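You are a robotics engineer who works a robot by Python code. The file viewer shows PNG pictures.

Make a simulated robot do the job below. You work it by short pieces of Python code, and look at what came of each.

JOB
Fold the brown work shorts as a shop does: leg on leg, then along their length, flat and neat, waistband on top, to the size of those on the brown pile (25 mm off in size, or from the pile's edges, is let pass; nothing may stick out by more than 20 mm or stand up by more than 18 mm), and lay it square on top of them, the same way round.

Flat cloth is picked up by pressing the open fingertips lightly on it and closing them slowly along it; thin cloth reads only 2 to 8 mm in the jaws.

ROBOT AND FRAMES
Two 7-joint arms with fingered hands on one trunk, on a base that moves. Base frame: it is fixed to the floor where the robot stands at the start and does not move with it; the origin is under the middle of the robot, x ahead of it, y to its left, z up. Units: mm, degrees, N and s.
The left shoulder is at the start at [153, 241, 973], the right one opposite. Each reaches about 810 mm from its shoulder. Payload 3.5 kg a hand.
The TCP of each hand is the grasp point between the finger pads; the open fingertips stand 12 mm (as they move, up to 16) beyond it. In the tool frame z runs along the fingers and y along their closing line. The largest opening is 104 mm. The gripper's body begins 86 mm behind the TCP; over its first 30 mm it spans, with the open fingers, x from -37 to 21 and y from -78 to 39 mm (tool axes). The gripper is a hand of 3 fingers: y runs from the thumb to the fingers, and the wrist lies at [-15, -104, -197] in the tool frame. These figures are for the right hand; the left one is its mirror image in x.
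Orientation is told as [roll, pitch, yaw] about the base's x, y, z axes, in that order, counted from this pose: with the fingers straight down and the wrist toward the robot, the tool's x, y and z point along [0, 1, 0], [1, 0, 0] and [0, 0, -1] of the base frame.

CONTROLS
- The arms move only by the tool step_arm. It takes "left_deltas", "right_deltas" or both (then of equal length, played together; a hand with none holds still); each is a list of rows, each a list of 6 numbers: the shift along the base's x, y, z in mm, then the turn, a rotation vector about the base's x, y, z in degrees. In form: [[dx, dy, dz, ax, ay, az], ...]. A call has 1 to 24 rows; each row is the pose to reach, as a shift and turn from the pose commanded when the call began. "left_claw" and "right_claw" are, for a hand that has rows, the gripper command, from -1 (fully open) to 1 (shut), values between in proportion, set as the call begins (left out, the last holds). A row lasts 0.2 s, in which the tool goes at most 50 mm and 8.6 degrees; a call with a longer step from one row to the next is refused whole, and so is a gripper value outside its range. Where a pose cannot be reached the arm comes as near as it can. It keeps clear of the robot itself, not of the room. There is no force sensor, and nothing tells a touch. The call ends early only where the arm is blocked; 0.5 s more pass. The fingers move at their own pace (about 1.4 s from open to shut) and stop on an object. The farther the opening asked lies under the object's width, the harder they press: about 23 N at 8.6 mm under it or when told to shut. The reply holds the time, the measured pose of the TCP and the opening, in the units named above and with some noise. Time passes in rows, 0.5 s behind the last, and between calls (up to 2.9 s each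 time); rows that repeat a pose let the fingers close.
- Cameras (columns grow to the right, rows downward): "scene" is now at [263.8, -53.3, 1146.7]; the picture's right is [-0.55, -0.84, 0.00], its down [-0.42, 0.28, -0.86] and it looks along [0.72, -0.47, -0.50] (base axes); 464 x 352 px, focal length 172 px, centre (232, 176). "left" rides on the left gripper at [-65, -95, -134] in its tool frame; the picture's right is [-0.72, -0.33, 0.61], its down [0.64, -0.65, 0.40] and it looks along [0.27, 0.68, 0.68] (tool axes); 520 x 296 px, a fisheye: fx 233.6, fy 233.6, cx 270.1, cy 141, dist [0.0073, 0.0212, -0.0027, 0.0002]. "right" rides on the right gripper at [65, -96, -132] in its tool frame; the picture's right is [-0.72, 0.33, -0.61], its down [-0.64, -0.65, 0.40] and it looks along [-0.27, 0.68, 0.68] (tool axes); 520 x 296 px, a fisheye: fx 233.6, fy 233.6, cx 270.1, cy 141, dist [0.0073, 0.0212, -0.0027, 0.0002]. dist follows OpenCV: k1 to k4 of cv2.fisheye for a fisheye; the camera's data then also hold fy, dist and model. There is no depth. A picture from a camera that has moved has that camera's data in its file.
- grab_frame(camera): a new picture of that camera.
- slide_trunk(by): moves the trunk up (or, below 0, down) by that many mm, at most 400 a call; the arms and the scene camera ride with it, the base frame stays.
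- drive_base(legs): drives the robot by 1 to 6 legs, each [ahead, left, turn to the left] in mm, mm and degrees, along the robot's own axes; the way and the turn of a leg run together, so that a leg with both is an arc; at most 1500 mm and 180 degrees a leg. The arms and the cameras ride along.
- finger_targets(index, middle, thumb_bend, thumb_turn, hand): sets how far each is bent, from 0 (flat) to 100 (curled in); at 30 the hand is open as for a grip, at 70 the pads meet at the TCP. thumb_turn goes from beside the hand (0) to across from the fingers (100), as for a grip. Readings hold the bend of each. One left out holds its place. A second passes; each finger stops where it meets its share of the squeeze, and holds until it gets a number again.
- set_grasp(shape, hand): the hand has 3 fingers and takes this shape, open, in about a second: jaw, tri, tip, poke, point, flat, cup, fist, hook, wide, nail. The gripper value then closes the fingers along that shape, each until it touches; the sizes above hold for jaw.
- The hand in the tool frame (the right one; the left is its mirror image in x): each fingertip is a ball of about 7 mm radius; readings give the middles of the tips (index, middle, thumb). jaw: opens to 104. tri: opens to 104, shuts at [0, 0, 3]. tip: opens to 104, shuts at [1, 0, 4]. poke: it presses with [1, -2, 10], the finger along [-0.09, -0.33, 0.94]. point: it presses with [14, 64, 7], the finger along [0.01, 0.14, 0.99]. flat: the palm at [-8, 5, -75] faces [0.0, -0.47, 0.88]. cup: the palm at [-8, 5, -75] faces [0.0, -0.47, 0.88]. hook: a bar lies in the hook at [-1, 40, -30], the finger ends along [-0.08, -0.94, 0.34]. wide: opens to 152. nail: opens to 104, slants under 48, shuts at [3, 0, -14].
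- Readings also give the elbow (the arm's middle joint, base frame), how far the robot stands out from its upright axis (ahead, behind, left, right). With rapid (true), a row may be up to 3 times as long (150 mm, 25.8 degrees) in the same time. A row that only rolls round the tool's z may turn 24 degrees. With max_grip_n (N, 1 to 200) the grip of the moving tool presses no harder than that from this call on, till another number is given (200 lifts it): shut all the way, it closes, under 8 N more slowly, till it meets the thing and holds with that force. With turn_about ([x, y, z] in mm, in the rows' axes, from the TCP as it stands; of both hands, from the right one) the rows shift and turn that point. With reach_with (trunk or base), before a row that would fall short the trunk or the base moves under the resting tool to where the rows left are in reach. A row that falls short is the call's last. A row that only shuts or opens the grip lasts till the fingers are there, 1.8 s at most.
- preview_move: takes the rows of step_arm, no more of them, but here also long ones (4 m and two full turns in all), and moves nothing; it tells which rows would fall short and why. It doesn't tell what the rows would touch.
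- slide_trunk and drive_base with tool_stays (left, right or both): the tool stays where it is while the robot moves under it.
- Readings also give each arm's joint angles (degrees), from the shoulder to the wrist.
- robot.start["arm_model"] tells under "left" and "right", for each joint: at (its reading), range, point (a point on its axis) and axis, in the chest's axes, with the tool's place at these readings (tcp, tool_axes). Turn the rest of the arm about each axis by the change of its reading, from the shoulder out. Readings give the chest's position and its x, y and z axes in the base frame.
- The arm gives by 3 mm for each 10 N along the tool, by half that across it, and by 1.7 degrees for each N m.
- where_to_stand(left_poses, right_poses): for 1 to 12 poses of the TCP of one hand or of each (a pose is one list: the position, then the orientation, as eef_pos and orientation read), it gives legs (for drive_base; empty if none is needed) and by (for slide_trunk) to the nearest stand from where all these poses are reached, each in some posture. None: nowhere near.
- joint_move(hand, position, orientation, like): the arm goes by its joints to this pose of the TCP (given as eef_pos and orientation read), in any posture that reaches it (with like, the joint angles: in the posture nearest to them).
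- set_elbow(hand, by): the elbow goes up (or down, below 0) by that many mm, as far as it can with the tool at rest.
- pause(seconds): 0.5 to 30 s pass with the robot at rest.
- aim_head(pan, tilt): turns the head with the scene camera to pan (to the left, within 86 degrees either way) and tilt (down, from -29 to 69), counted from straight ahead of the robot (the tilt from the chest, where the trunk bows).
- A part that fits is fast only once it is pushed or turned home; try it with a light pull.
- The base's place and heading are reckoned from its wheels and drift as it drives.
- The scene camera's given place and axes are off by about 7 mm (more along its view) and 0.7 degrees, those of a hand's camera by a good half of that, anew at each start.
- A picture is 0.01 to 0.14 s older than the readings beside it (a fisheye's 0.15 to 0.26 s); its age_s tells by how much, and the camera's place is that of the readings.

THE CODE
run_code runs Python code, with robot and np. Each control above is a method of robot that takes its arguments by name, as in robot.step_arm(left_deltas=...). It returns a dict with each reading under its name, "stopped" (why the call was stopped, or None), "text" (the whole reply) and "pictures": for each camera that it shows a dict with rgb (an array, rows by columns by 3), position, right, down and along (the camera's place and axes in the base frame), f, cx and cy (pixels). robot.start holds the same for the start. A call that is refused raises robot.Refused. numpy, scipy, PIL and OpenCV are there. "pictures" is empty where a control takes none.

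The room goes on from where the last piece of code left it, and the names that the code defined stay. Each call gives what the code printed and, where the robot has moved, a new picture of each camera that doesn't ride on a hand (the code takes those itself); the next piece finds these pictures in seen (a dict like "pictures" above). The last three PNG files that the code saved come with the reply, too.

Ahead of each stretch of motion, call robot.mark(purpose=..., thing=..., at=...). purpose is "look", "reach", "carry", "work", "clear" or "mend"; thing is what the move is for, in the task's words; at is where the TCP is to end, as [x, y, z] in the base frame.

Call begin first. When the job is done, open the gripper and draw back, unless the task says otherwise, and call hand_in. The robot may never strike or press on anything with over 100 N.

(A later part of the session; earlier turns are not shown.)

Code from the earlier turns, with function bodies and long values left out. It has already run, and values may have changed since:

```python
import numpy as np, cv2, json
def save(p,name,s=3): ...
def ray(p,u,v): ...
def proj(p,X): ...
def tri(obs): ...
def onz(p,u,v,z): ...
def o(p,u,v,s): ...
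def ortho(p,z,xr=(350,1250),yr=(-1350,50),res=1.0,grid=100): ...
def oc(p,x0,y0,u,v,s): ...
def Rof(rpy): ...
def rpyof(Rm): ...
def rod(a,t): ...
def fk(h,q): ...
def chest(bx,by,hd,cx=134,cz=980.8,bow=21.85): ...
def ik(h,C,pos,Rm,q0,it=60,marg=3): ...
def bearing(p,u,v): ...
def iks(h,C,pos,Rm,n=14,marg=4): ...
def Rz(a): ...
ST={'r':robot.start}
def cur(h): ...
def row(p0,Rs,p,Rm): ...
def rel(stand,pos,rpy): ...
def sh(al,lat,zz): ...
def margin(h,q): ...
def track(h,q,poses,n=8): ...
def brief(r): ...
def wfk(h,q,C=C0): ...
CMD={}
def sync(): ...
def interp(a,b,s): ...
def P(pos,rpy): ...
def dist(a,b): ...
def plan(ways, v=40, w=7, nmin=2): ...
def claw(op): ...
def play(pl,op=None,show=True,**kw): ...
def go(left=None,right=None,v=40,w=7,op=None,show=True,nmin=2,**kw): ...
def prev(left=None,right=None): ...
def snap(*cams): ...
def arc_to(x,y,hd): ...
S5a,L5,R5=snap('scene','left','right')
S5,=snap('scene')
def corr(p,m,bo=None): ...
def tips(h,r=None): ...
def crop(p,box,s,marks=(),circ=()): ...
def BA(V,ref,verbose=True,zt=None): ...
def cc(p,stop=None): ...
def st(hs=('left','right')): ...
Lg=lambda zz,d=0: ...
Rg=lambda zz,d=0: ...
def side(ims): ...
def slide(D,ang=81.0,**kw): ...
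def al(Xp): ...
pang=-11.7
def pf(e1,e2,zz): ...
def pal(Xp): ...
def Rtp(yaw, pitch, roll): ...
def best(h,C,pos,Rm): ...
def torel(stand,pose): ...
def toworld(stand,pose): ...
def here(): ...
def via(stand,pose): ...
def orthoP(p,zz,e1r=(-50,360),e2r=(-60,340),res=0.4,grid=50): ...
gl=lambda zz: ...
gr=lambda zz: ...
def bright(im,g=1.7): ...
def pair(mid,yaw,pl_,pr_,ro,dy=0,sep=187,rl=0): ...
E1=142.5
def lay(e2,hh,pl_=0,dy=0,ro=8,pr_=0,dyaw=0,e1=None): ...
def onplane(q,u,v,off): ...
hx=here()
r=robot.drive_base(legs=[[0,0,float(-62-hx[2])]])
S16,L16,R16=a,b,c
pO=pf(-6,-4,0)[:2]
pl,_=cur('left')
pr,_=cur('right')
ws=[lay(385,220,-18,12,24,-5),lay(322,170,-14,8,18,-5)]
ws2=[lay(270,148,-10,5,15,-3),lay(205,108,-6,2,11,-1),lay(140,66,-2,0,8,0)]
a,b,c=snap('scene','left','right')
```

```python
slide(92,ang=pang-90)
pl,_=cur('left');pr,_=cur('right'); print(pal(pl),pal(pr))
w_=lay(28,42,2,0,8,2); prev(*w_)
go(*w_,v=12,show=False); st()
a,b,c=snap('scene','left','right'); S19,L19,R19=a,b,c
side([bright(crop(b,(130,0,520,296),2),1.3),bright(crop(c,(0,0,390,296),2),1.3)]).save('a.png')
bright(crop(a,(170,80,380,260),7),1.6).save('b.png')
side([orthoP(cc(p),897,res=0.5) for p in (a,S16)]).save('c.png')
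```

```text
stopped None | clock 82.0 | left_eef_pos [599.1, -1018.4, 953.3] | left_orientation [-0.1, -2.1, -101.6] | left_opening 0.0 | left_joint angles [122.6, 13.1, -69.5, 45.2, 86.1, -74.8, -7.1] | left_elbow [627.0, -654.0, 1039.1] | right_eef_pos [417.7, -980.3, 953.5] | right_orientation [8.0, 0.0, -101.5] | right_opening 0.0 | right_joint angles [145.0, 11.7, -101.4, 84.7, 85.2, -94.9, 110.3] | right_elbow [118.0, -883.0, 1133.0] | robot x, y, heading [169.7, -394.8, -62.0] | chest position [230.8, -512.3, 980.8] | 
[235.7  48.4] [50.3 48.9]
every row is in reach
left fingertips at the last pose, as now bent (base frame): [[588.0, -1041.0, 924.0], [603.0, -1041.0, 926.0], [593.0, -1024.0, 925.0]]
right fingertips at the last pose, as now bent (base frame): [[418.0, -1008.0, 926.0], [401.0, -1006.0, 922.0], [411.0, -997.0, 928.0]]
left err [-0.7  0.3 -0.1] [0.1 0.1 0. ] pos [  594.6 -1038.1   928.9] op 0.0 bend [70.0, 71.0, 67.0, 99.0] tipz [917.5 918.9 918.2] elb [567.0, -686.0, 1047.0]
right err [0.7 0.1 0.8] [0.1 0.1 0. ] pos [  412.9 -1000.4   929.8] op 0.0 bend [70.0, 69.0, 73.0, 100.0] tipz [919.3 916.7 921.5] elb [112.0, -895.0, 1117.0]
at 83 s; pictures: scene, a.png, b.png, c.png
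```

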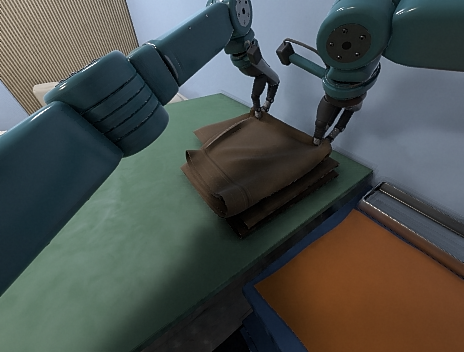

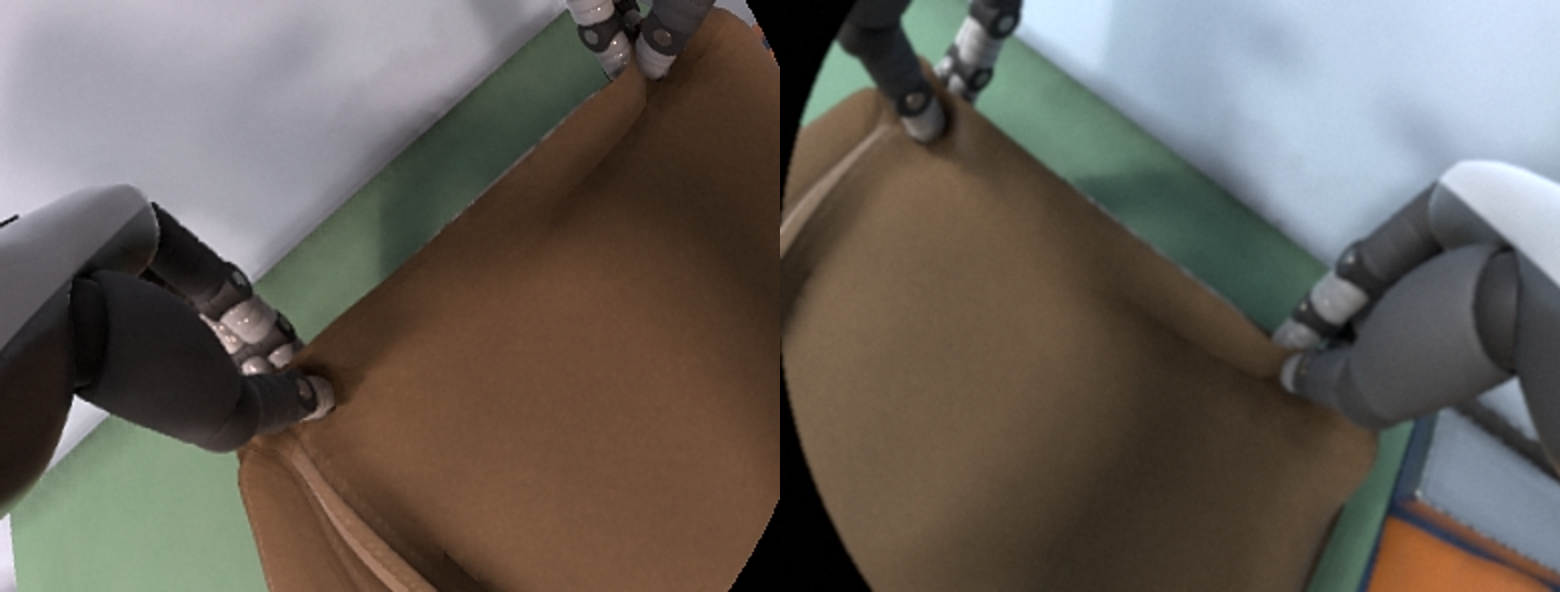

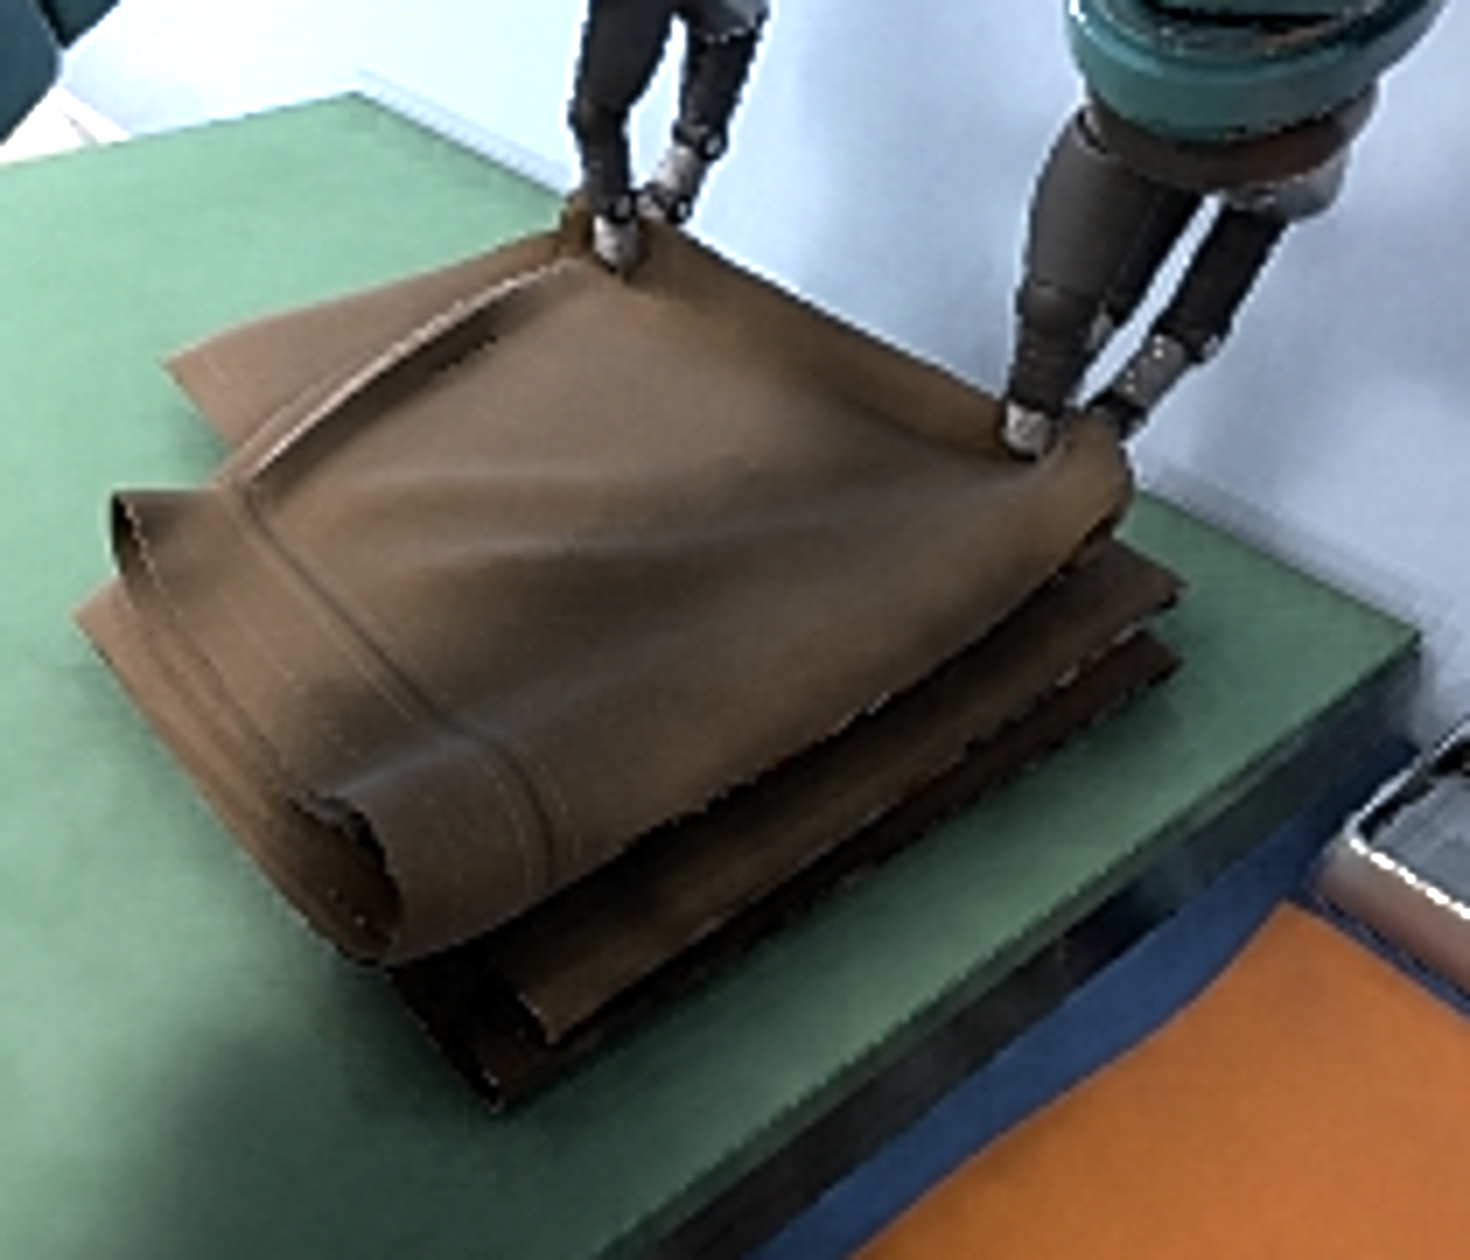

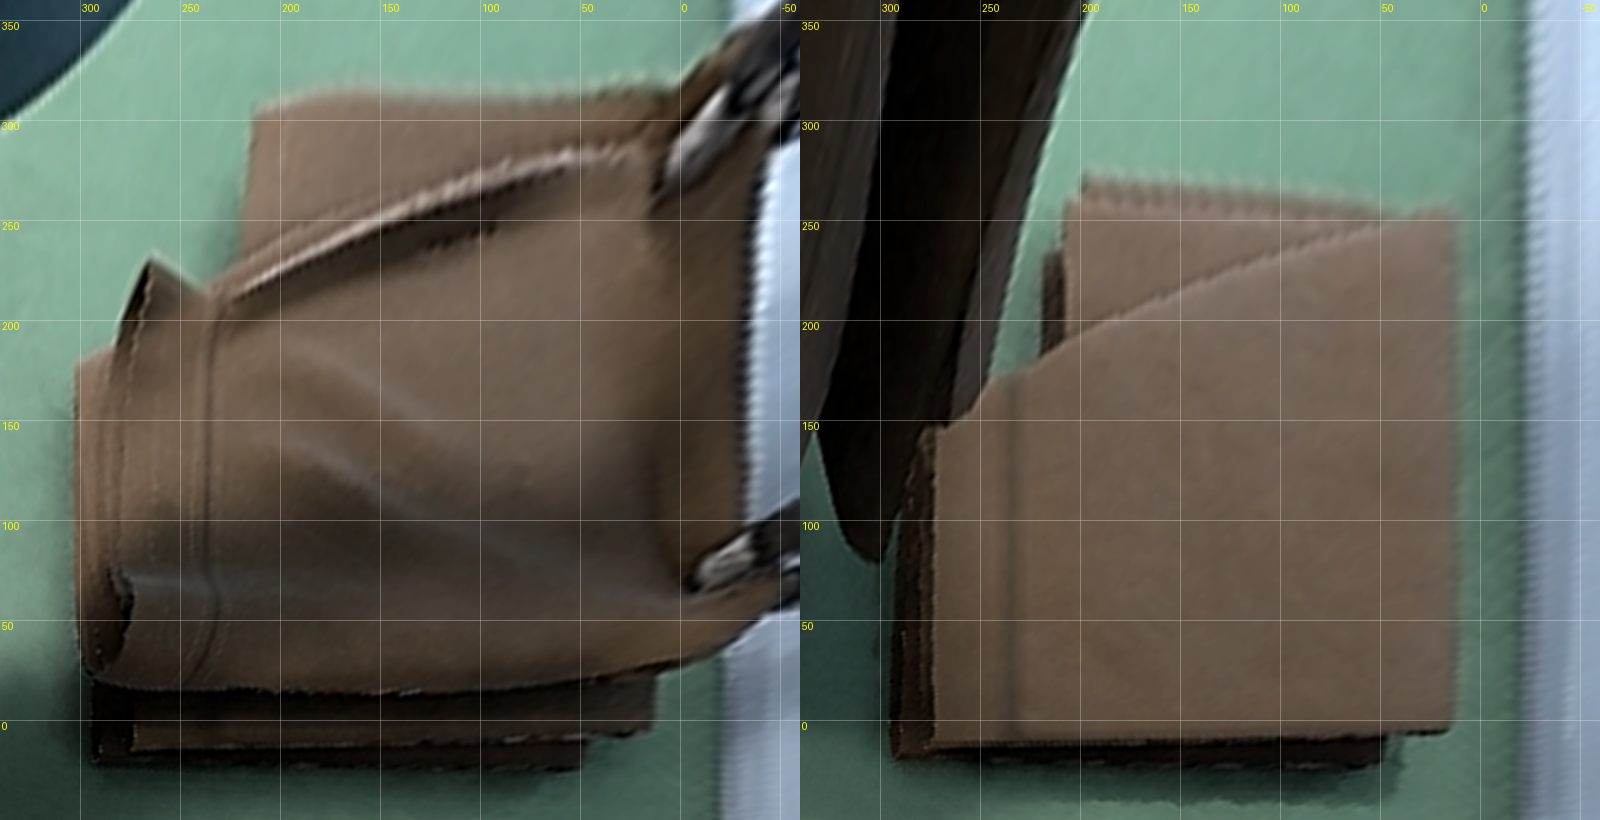

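```python
w_=lay(8,38,4,0,8,4,e1=E1-15); prev(*w_)
go(*w_,v=8,show=False); st()
a,b,c=snap('scene','left','right'); S20,L20,R20=a,b,c
bright(crop(a,(170,80,380,260),7),1.6).save('b.png')
side([orthoP(cc(a),892,res=0.5),orthoP(cc(S16),887,res=0.5)]).save('c.png')
```

```text
left hand would fall short: row 1 (row 1: the arm is stretched; short by 21.0 mm and 2.0 degrees; no clear posture reaches the last pose from here; it does with the base 100.0 mm ahead and 0.0 to the left; it does with the tool turned by [-25.0, -16.0, -1.0] degrees about the base axes; with reach_with the robot looks for a place from which the rows are in reach)
left fingertips at the last pose, as now bent (base frame): [[570.0, -1057.0, 920.0], [584.0, -1057.0, 922.0], [574.0, -1041.0, 922.0]]
right fingertips at the last pose, as now bent (base frame): [[400.0, -1024.0, 922.0], [382.0, -1022.0, 918.0], [392.0, -1014.0, 924.0]]
left err [13.6 13.   2.5] [-1.7  0.5 -0.1] pos [  590.1 -1042.    927.5] op 0.0 bend [70.0, 72.0, 67.0, 99.0] tipz [916.1 917.5 916.8] elb [539.0, -694.0, 1056.0]
right err [13.6 10.7  3. ] [-1.   0.1  0.3] pos [  407.  -1006.4   928. ] op 0.0 bend [70.0, 69.0, 73.0, 100.0] tipz [917.5 914.7 919.8] elb [104.0, -899.0, 1116.0]
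at 84 s; pictures: scene, b.png, c.png
```

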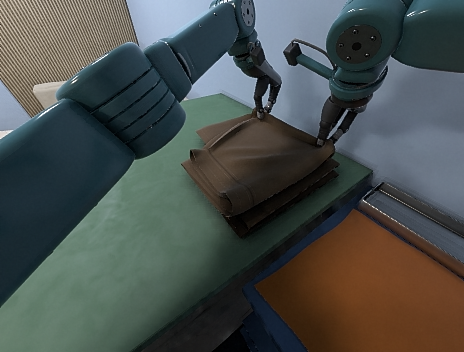

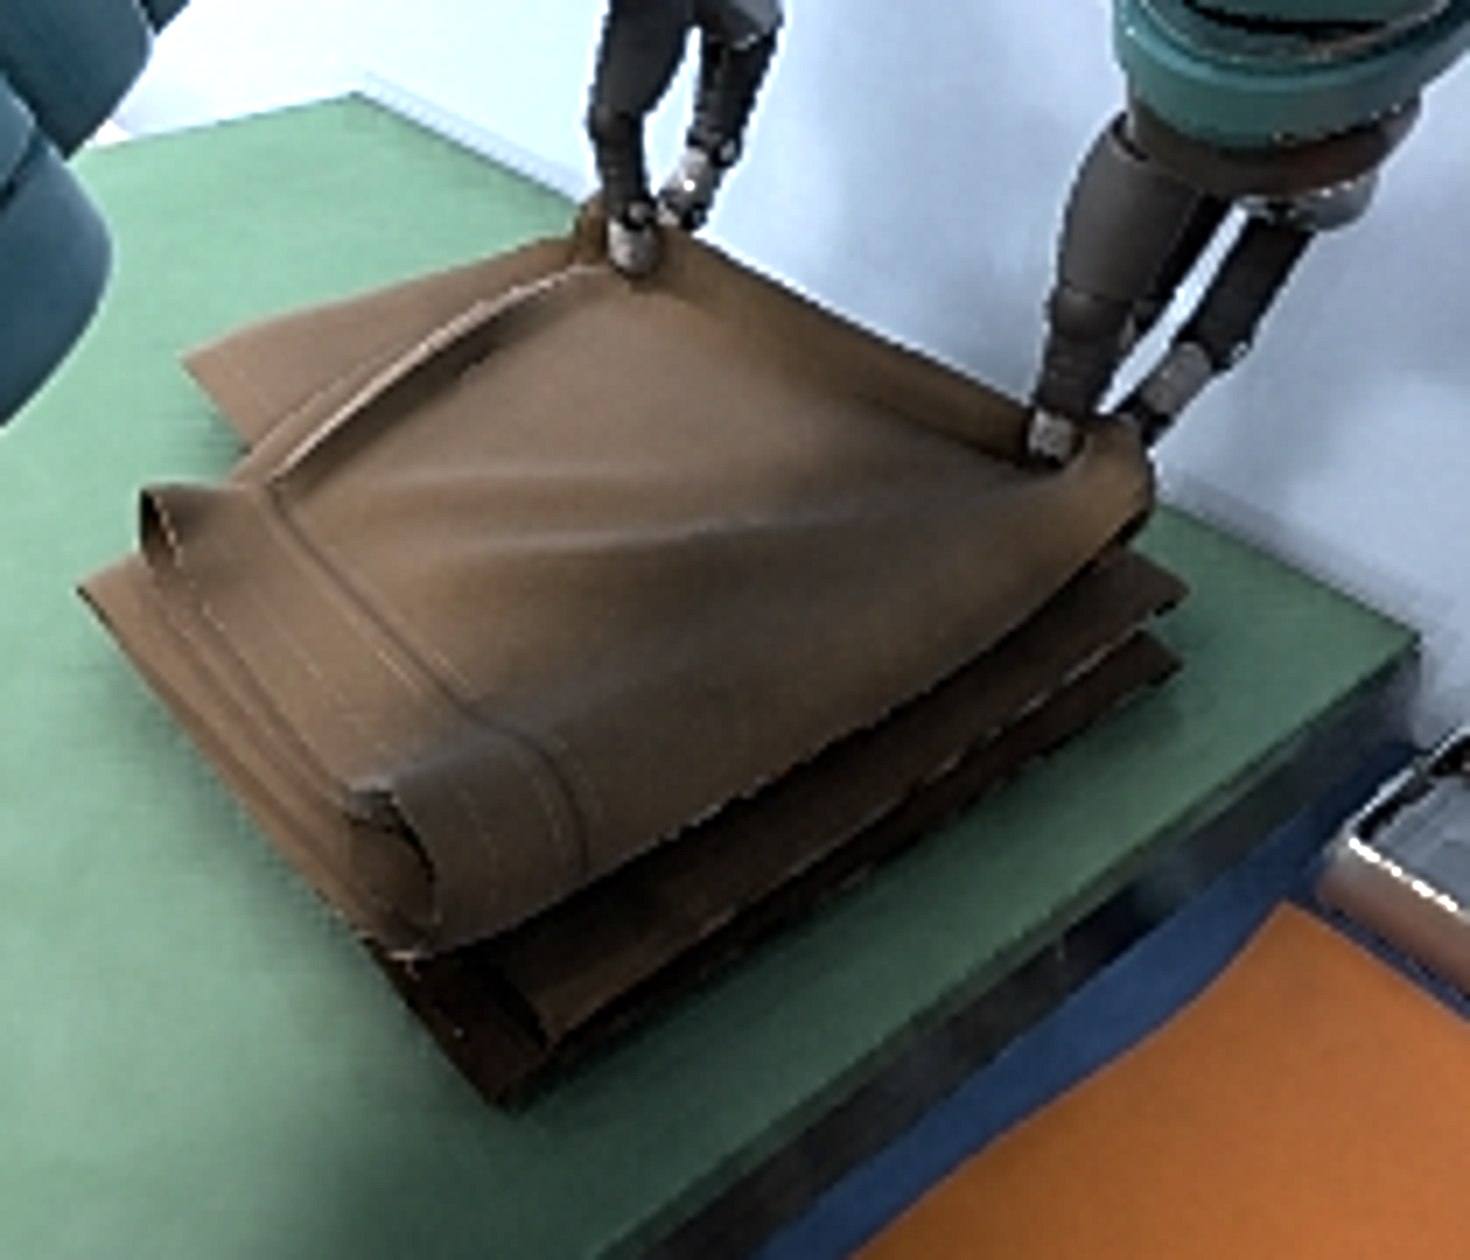

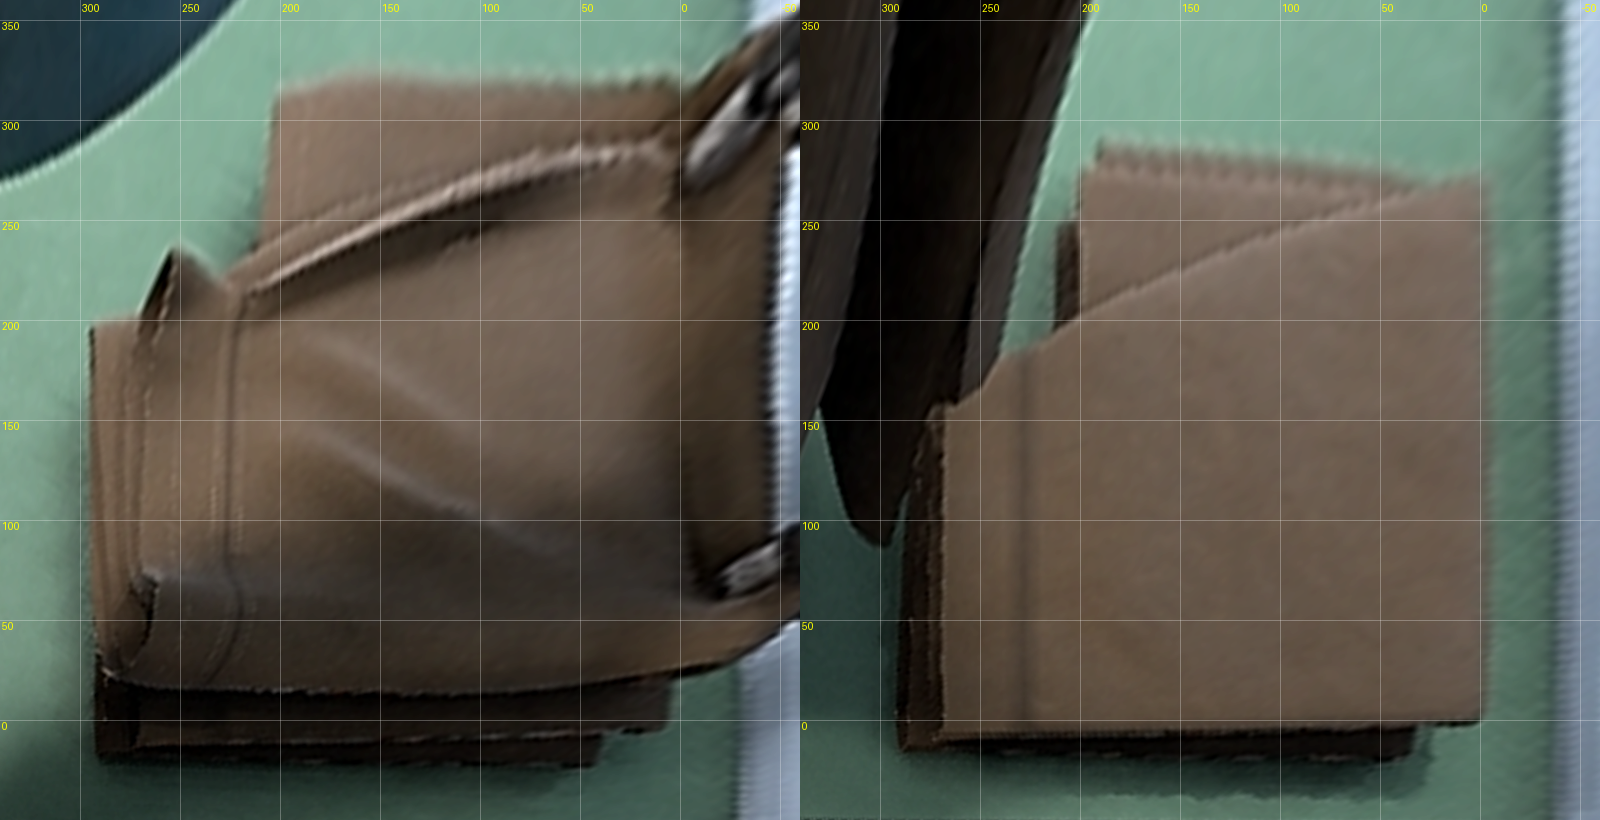

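```python
sync(); pl,_=cur('left');pr,_=cur('right'); print(pal(pl),pal(pr),ST['r']['robot x, y, heading'],ST['r']['chest position'])
print(pal(cc(L20)['position']),cc(L20)['position'][2],pal(cc(R20)['position']),pal(cc(S20)['position']),cc(S20)['position'][2])
side([orthoP(cc(L20),900,res=0.5),orthoP(cc(R20),908,res=0.5)]).save('c.png')
side([bright(crop(L20,(130,0,520,296),2),1.3),bright(crop(R20,(0,0,390,296),2),1.3)]).save('a.png')
```

```text
[231.6  23.5] [45.1 21.2] [169.6, -395.1, -62.0] [230.8, -512.3, 981.7]
[164.7 115.1] 1065.7289076517275 [ 88.3 107.3] [-112.4  372.7] 1128.3675881797928
at 84 s; pictures: c.png, a.png
```

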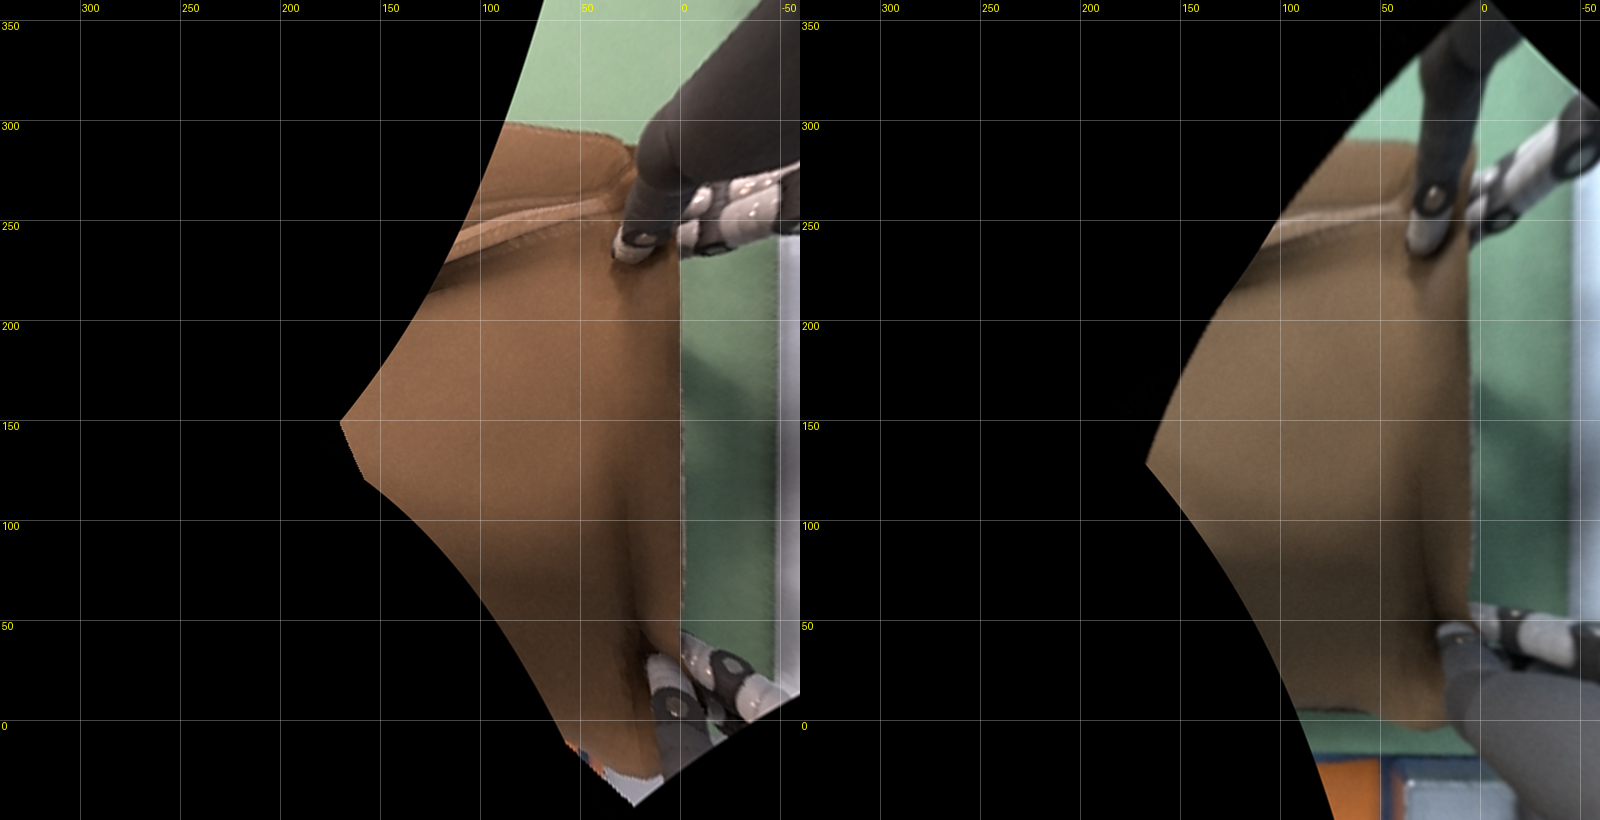

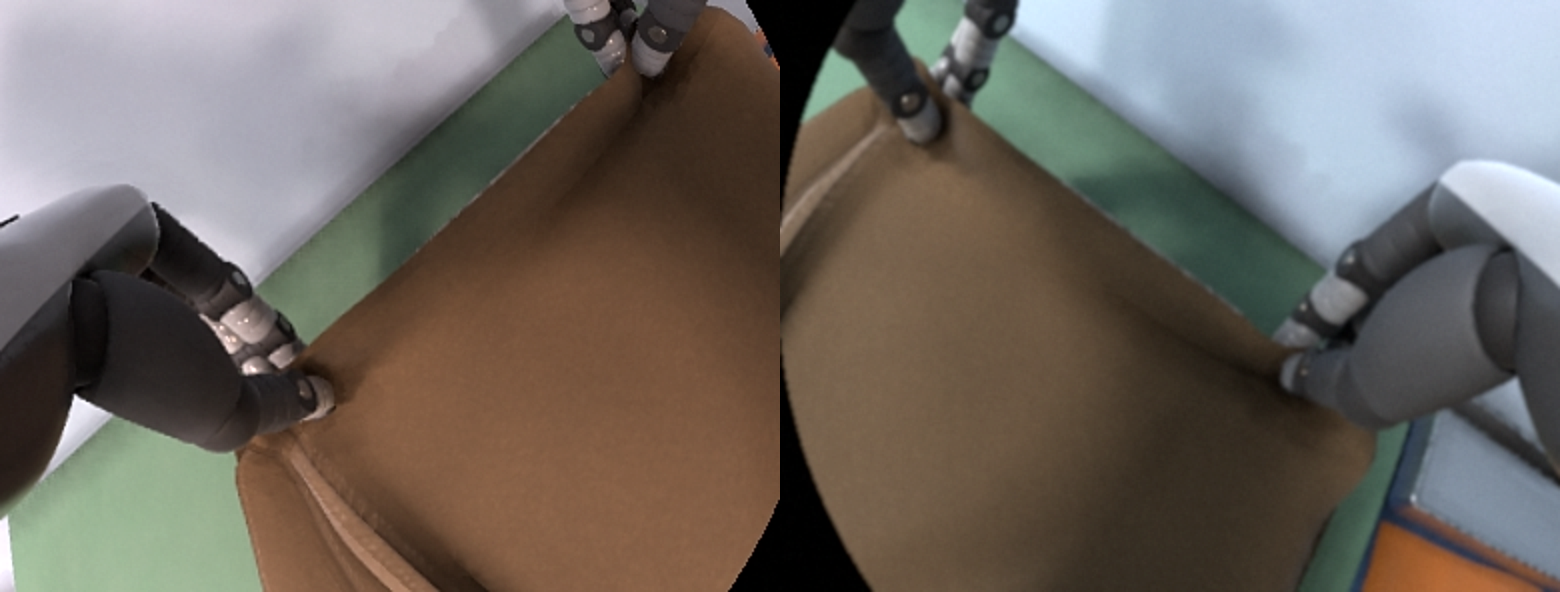

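```python
dv=pf(-8,-11,0)[:2]-pO
robot.mark(purpose="carry",thing="the folded shorts square onto the brown pile",at=[float(x) for x in pf(224,12,927)])
slide(float(np.linalg.norm(dv)),ang=float(np.degrees(np.arctan2(dv[1],dv[0]))))
pl,Rl=cur('left');pr,Rr=cur('right'); print(pal(pl),pal(pr))
a,=snap('scene'); S21=a
robot.mark(purpose="clear",thing="the folded shorts",at=[float(x) for x in pf(150,230,1090)])
e2v=np.r_[pf(0,1,0)[:2]-pO,0]
Lw=[(pl+e2v*14+[0,0,25],Rof([0,-5,pang-90])),P(pf(205,110,1010),[0,-6,-92]),P(pf(160,225,1090),[0,0,-72])]
Rw=[(pr+e2v*6+[0,0,25],Rr),P(pf(0,70,990),[10,0,-90]),P(pf(-110,110,1020),[10,0,-70])]
prev(Lw,Rw)
```

```text
stopped None | clock 85.2 | left_eef_pos [579.6, -1050.5, 927.6] | left_orientation [-0.1, 2.3, -101.9] | left_opening 0.0 | left_joint angles [125.4, -5.3, -66.0, 10.2, 84.2, -75.5, -24.1] | left_elbow [529.0, -703.0, 1056.0] | right_eef_pos [396.7, -1015.7, 927.9] | right_orientation [8.1, 3.0, -101.5] | right_opening 0.0 | right_joint angles [141.2, 15.4, -102.3, 84.3, 83.8, -91.7, 107.7] | right_elbow [94.0, -907.0, 1116.0] | robot x, y, heading [157.8, -405.1, -62.1] | chest position [221.1, -521.1, 981.6] | 
[223.1  13. ] [36.9 10. ]
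every row is in reach
left fingertips at the last pose, as now bent (base frame): [[556.0, -835.0, 1086.0], [569.0, -828.0, 1087.0], [552.0, -819.0, 1086.0]]
right fingertips at the last pose, as now bent (base frame): [[283.0, -891.0, 1017.0], [267.0, -899.0, 1013.0], [271.0, -886.0, 1019.0]]
at 85 s; pictures: scene
```

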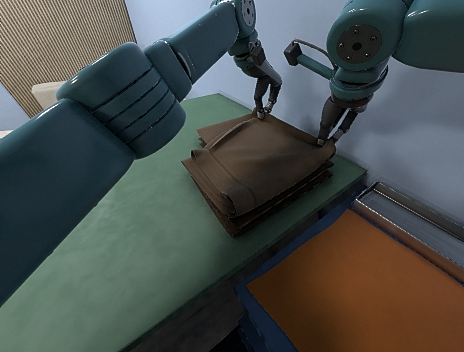

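```python
Lw=[(pl+e2v*2+[0,0,40],Rof([0,-8,pang-90])),P(pf(205,110,1015),[0,-6,-92]),P(pf(165,225,1090),[0,0,-72])]
Rw=[(pr+[0,0,40],Rr),P(pf(0,80,995),[10,0,-90]),P(pf(-100,150,1010),[10,0,-65])]
t=robot.preview_move(left_deltas=[row(*CMD['left'],*p) for p in Lw],right_deltas=[row(*CMD['right'],*p) for p in Rw])['text']; print(t)
if t.startswith('every'):
    go((pl+[0,0,2],Rof([0,0,pang-90])),(pr+[0,0,2],Rr),op={'left':30,'right':30},nmin=3,show=False); st()
    go(Lw,Rw,v=22,show=False); st()
    a,b,c=snap('scene','left','right'); S22,L22,R22=a,b,c
    side([bright(crop(b,(130,0,520,296),2),1.3),bright(crop(c,(0,0,390,296),2),1.3)]).save('a.png')
    bright(crop(a,(160,80,370,260),7),1.6).save('b.png')
    side([orthoP(cc(b),900,res=0.5),orthoP(cc(L5),887,res=0.5)]).save('c.png')
```

```text
every row is in reach
left fingertips at the last pose, as now bent (base frame): [[561.0, -836.0, 1086.0], [574.0, -829.0, 1087.0], [557.0, -820.0, 1086.0]]
right fingertips at the last pose, as now bent (base frame): [[301.0, -853.0, 1007.0], [286.0, -862.0, 1003.0], [288.0, -849.0, 1009.0]]
left err [1.  0.6 0.2] [-0.1 -0.2 -0.1] pos [  580.6 -1049.9   929.8] op 30.2 bend [58.0, 58.0, 58.0, 100.0] tipz [918.8 918.7 919.3] elb [577.0, -688.1, 1036.0]
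right err [0.4 0.  0.1] [-0.1  0.2 -0.1] pos [  397.1 -1015.7   930. ] op 32.5 bend [59.0, 58.0, 57.0, 100.0] tipz [918.4 917.  920.8] elb [95.0, -906.0, 1116.0]
left err [ 0.2  0.3 -0.3] [-0.2  0.2  0.1] pos [ 565.9 -830.8 1089.7] op 30.2 bend [58.0, 58.0, 58.0, 100.0] tipz [1078.8 1078.5 1079.2] elb [680.0, -550.0, 1113.0]
right err [ 0.2 -0.1 -0.4] [-0.4  0.  -0.1] pos [ 291.2 -850.9 1009.6] op 32.0 bend [59.0, 58.0, 58.0, 100.0] tipz [999.5 997.6 999.2] elb [-46.0, -892.0, 1146.0]
at 90 s; pictures: scene, a.png, b.png, c.png
```

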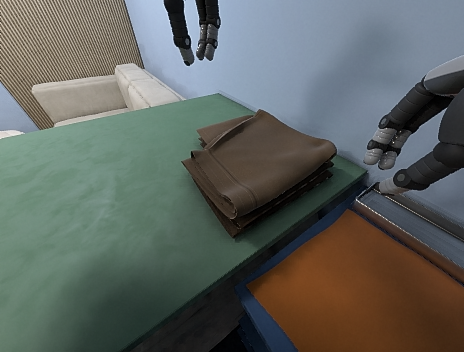

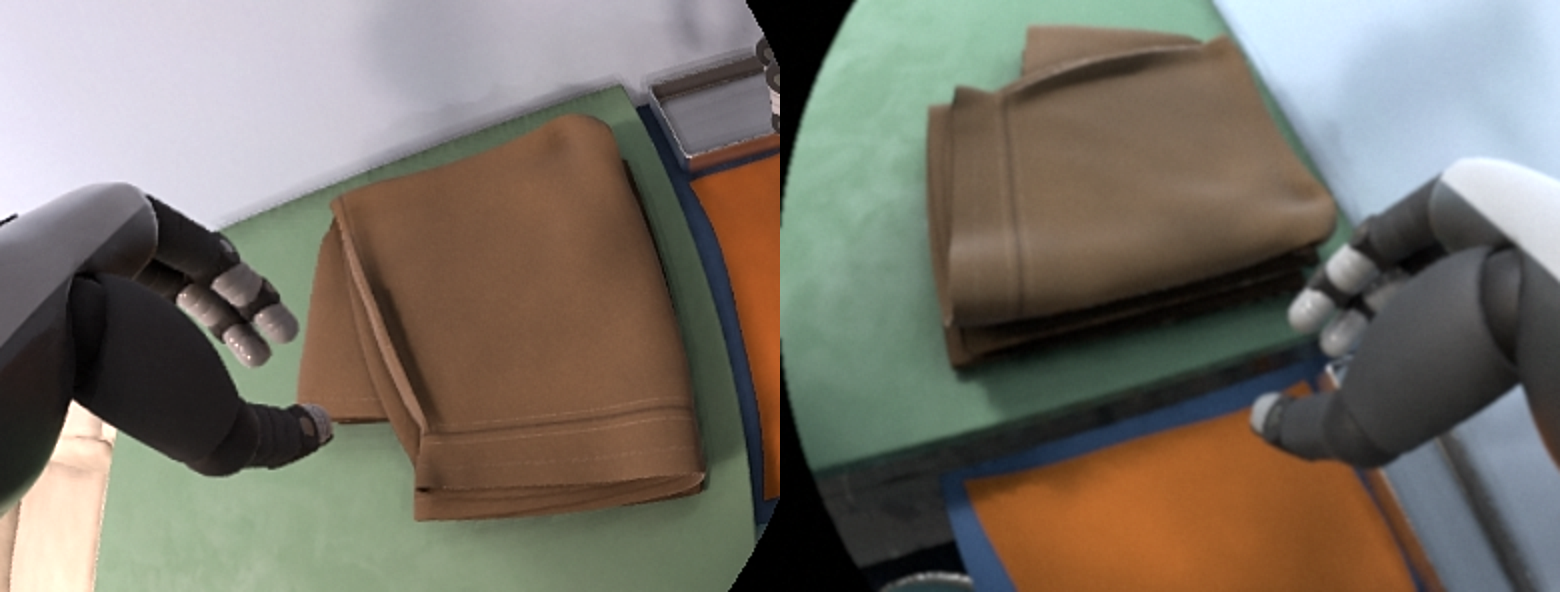

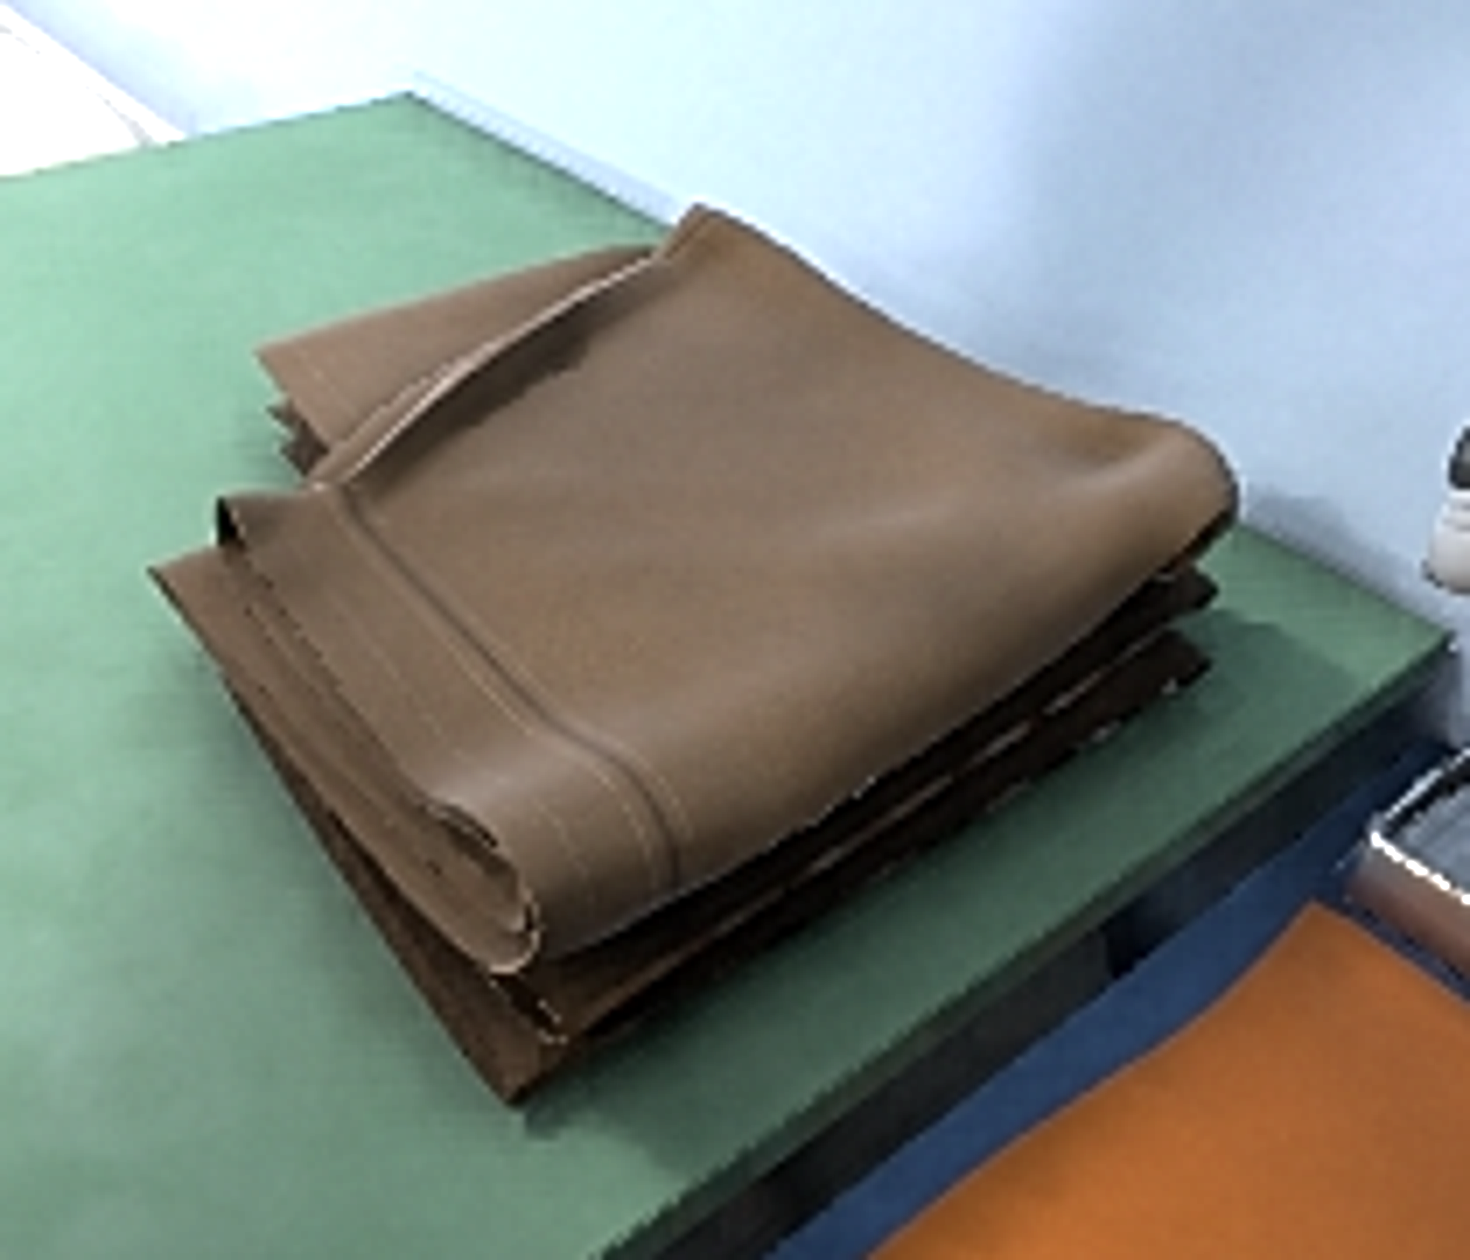

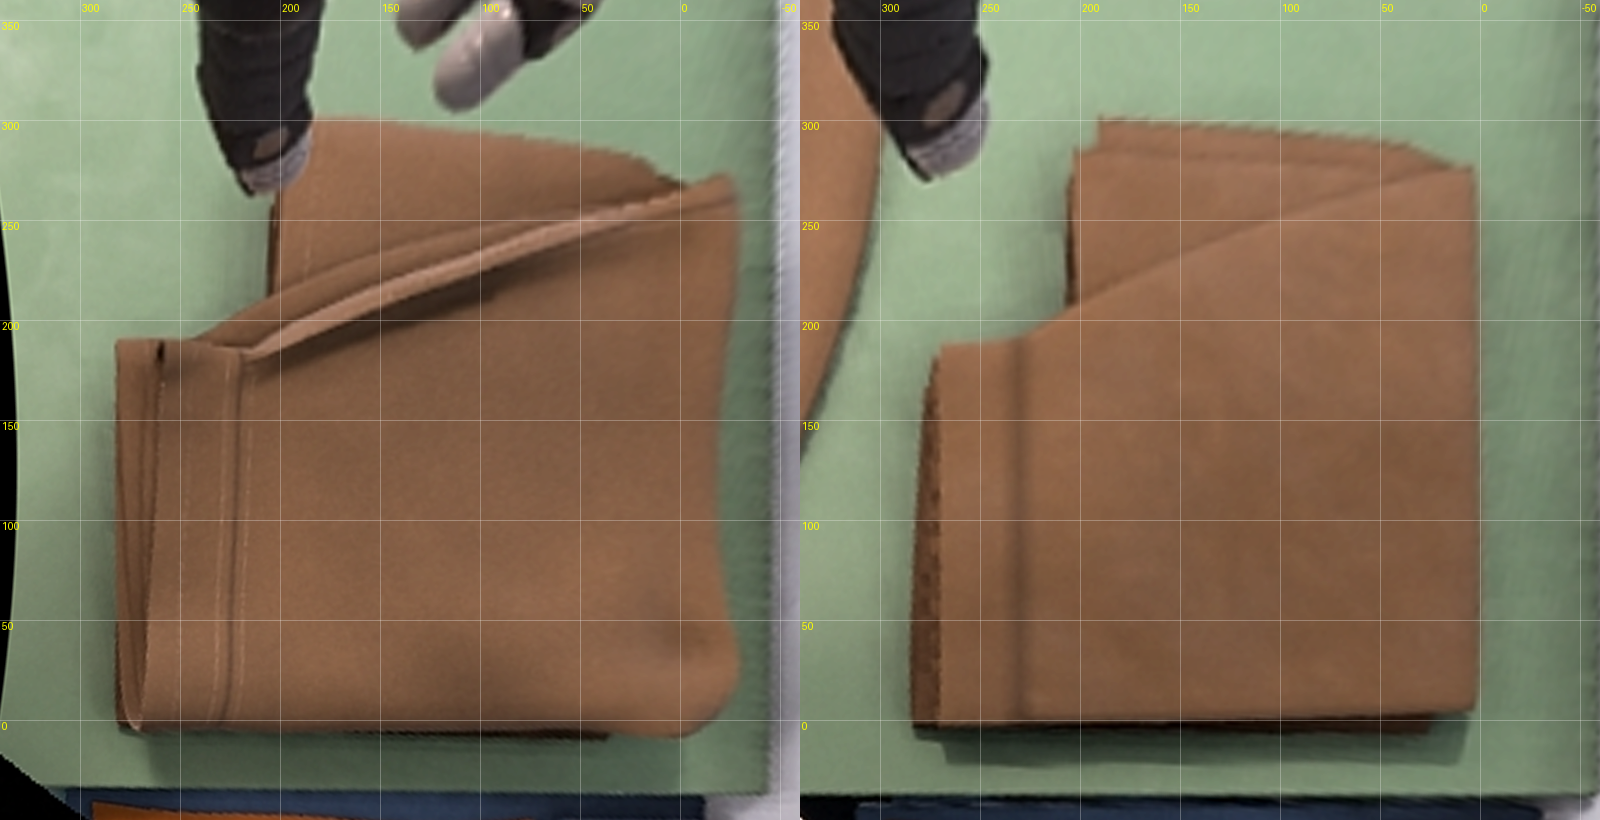

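```python
def T3(nm,s=None,l=None,r=None,pics=None):
    Sx,Lx,Rx=pics or (S22,L22,R22); ob=[]
    if s: ob.append(oc(cc(Sx),160,80,*s,7))
    if l: ob.append(oc(cc(Lx),130,0,*l,2))
    if r: ob.append(oc(cc(Rx),0,0,r[0]-780,r[1],2))
    Xp,e=tri(ob); print(nm,pal(Xp),Xp[2],e)
T3('fold outer corner',(700,205),(332,203),(1226,37))
T3('waist top outer',(220,497),(417,489),(955,86))
T3('waist low outer',(148,568),(415,519),(929,106))
T3('wb seam outer',(338,486),(427,436),(1000,94))
T3('hem corner',(254,351),None,(1027,27))
T3('waist roll apex',(538,935),(703,475),(949,310))
T3('pile near wb corner',(560,1040),None,(962,352))
T3('table corner NR',(1450,635),(621,85))
T3('table corner FR',(408,93),None,None) if False else None
bright(crop(L22,(270,40,500,280),5),1.5).save('a.png')
bright(crop(R22,(60,0,300,200),6),1.7).save('b.png')
```

```text
fold outer corner [251.7   2.7] 928.2 [[-0.0, 0.4], [-0.0, -0.7], [-0.4, -0.4]]
waist top outer [180.1 258.9] 921.2 [[-0.1, -0.1], [-0.1, -1.2], [-1.0, 0.3]]
waist low outer [191.8 280.8] 896.3 [[0.6, 0.0], [-0.4, -0.3], [-1.0, 0.2]]
wb seam outer [174.7 223.1] 914.8 [[-0.6, -0.2], [0.3, -0.3], [0.3, 0.3]]
hem corner [300.8 191.6] 897.3 [[0.0, 0.0], [-0.0, -0.1]]
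waist roll apex [2.000e-01 2.715e+02] 919.4 [[-0.6, -1.6], [-0.4, -0.6], [-0.5, 3.0]]
pile near wb corner [ -7.6 270.3] 885.9 [[-0.6, -0.9], [0.4, 1.4]]
table corner NR [-48.4 -81.7] 859.6 [[0.0, -0.0], [-0.0, 0.0]]
at 90 s; pictures: a.png, b.png
```

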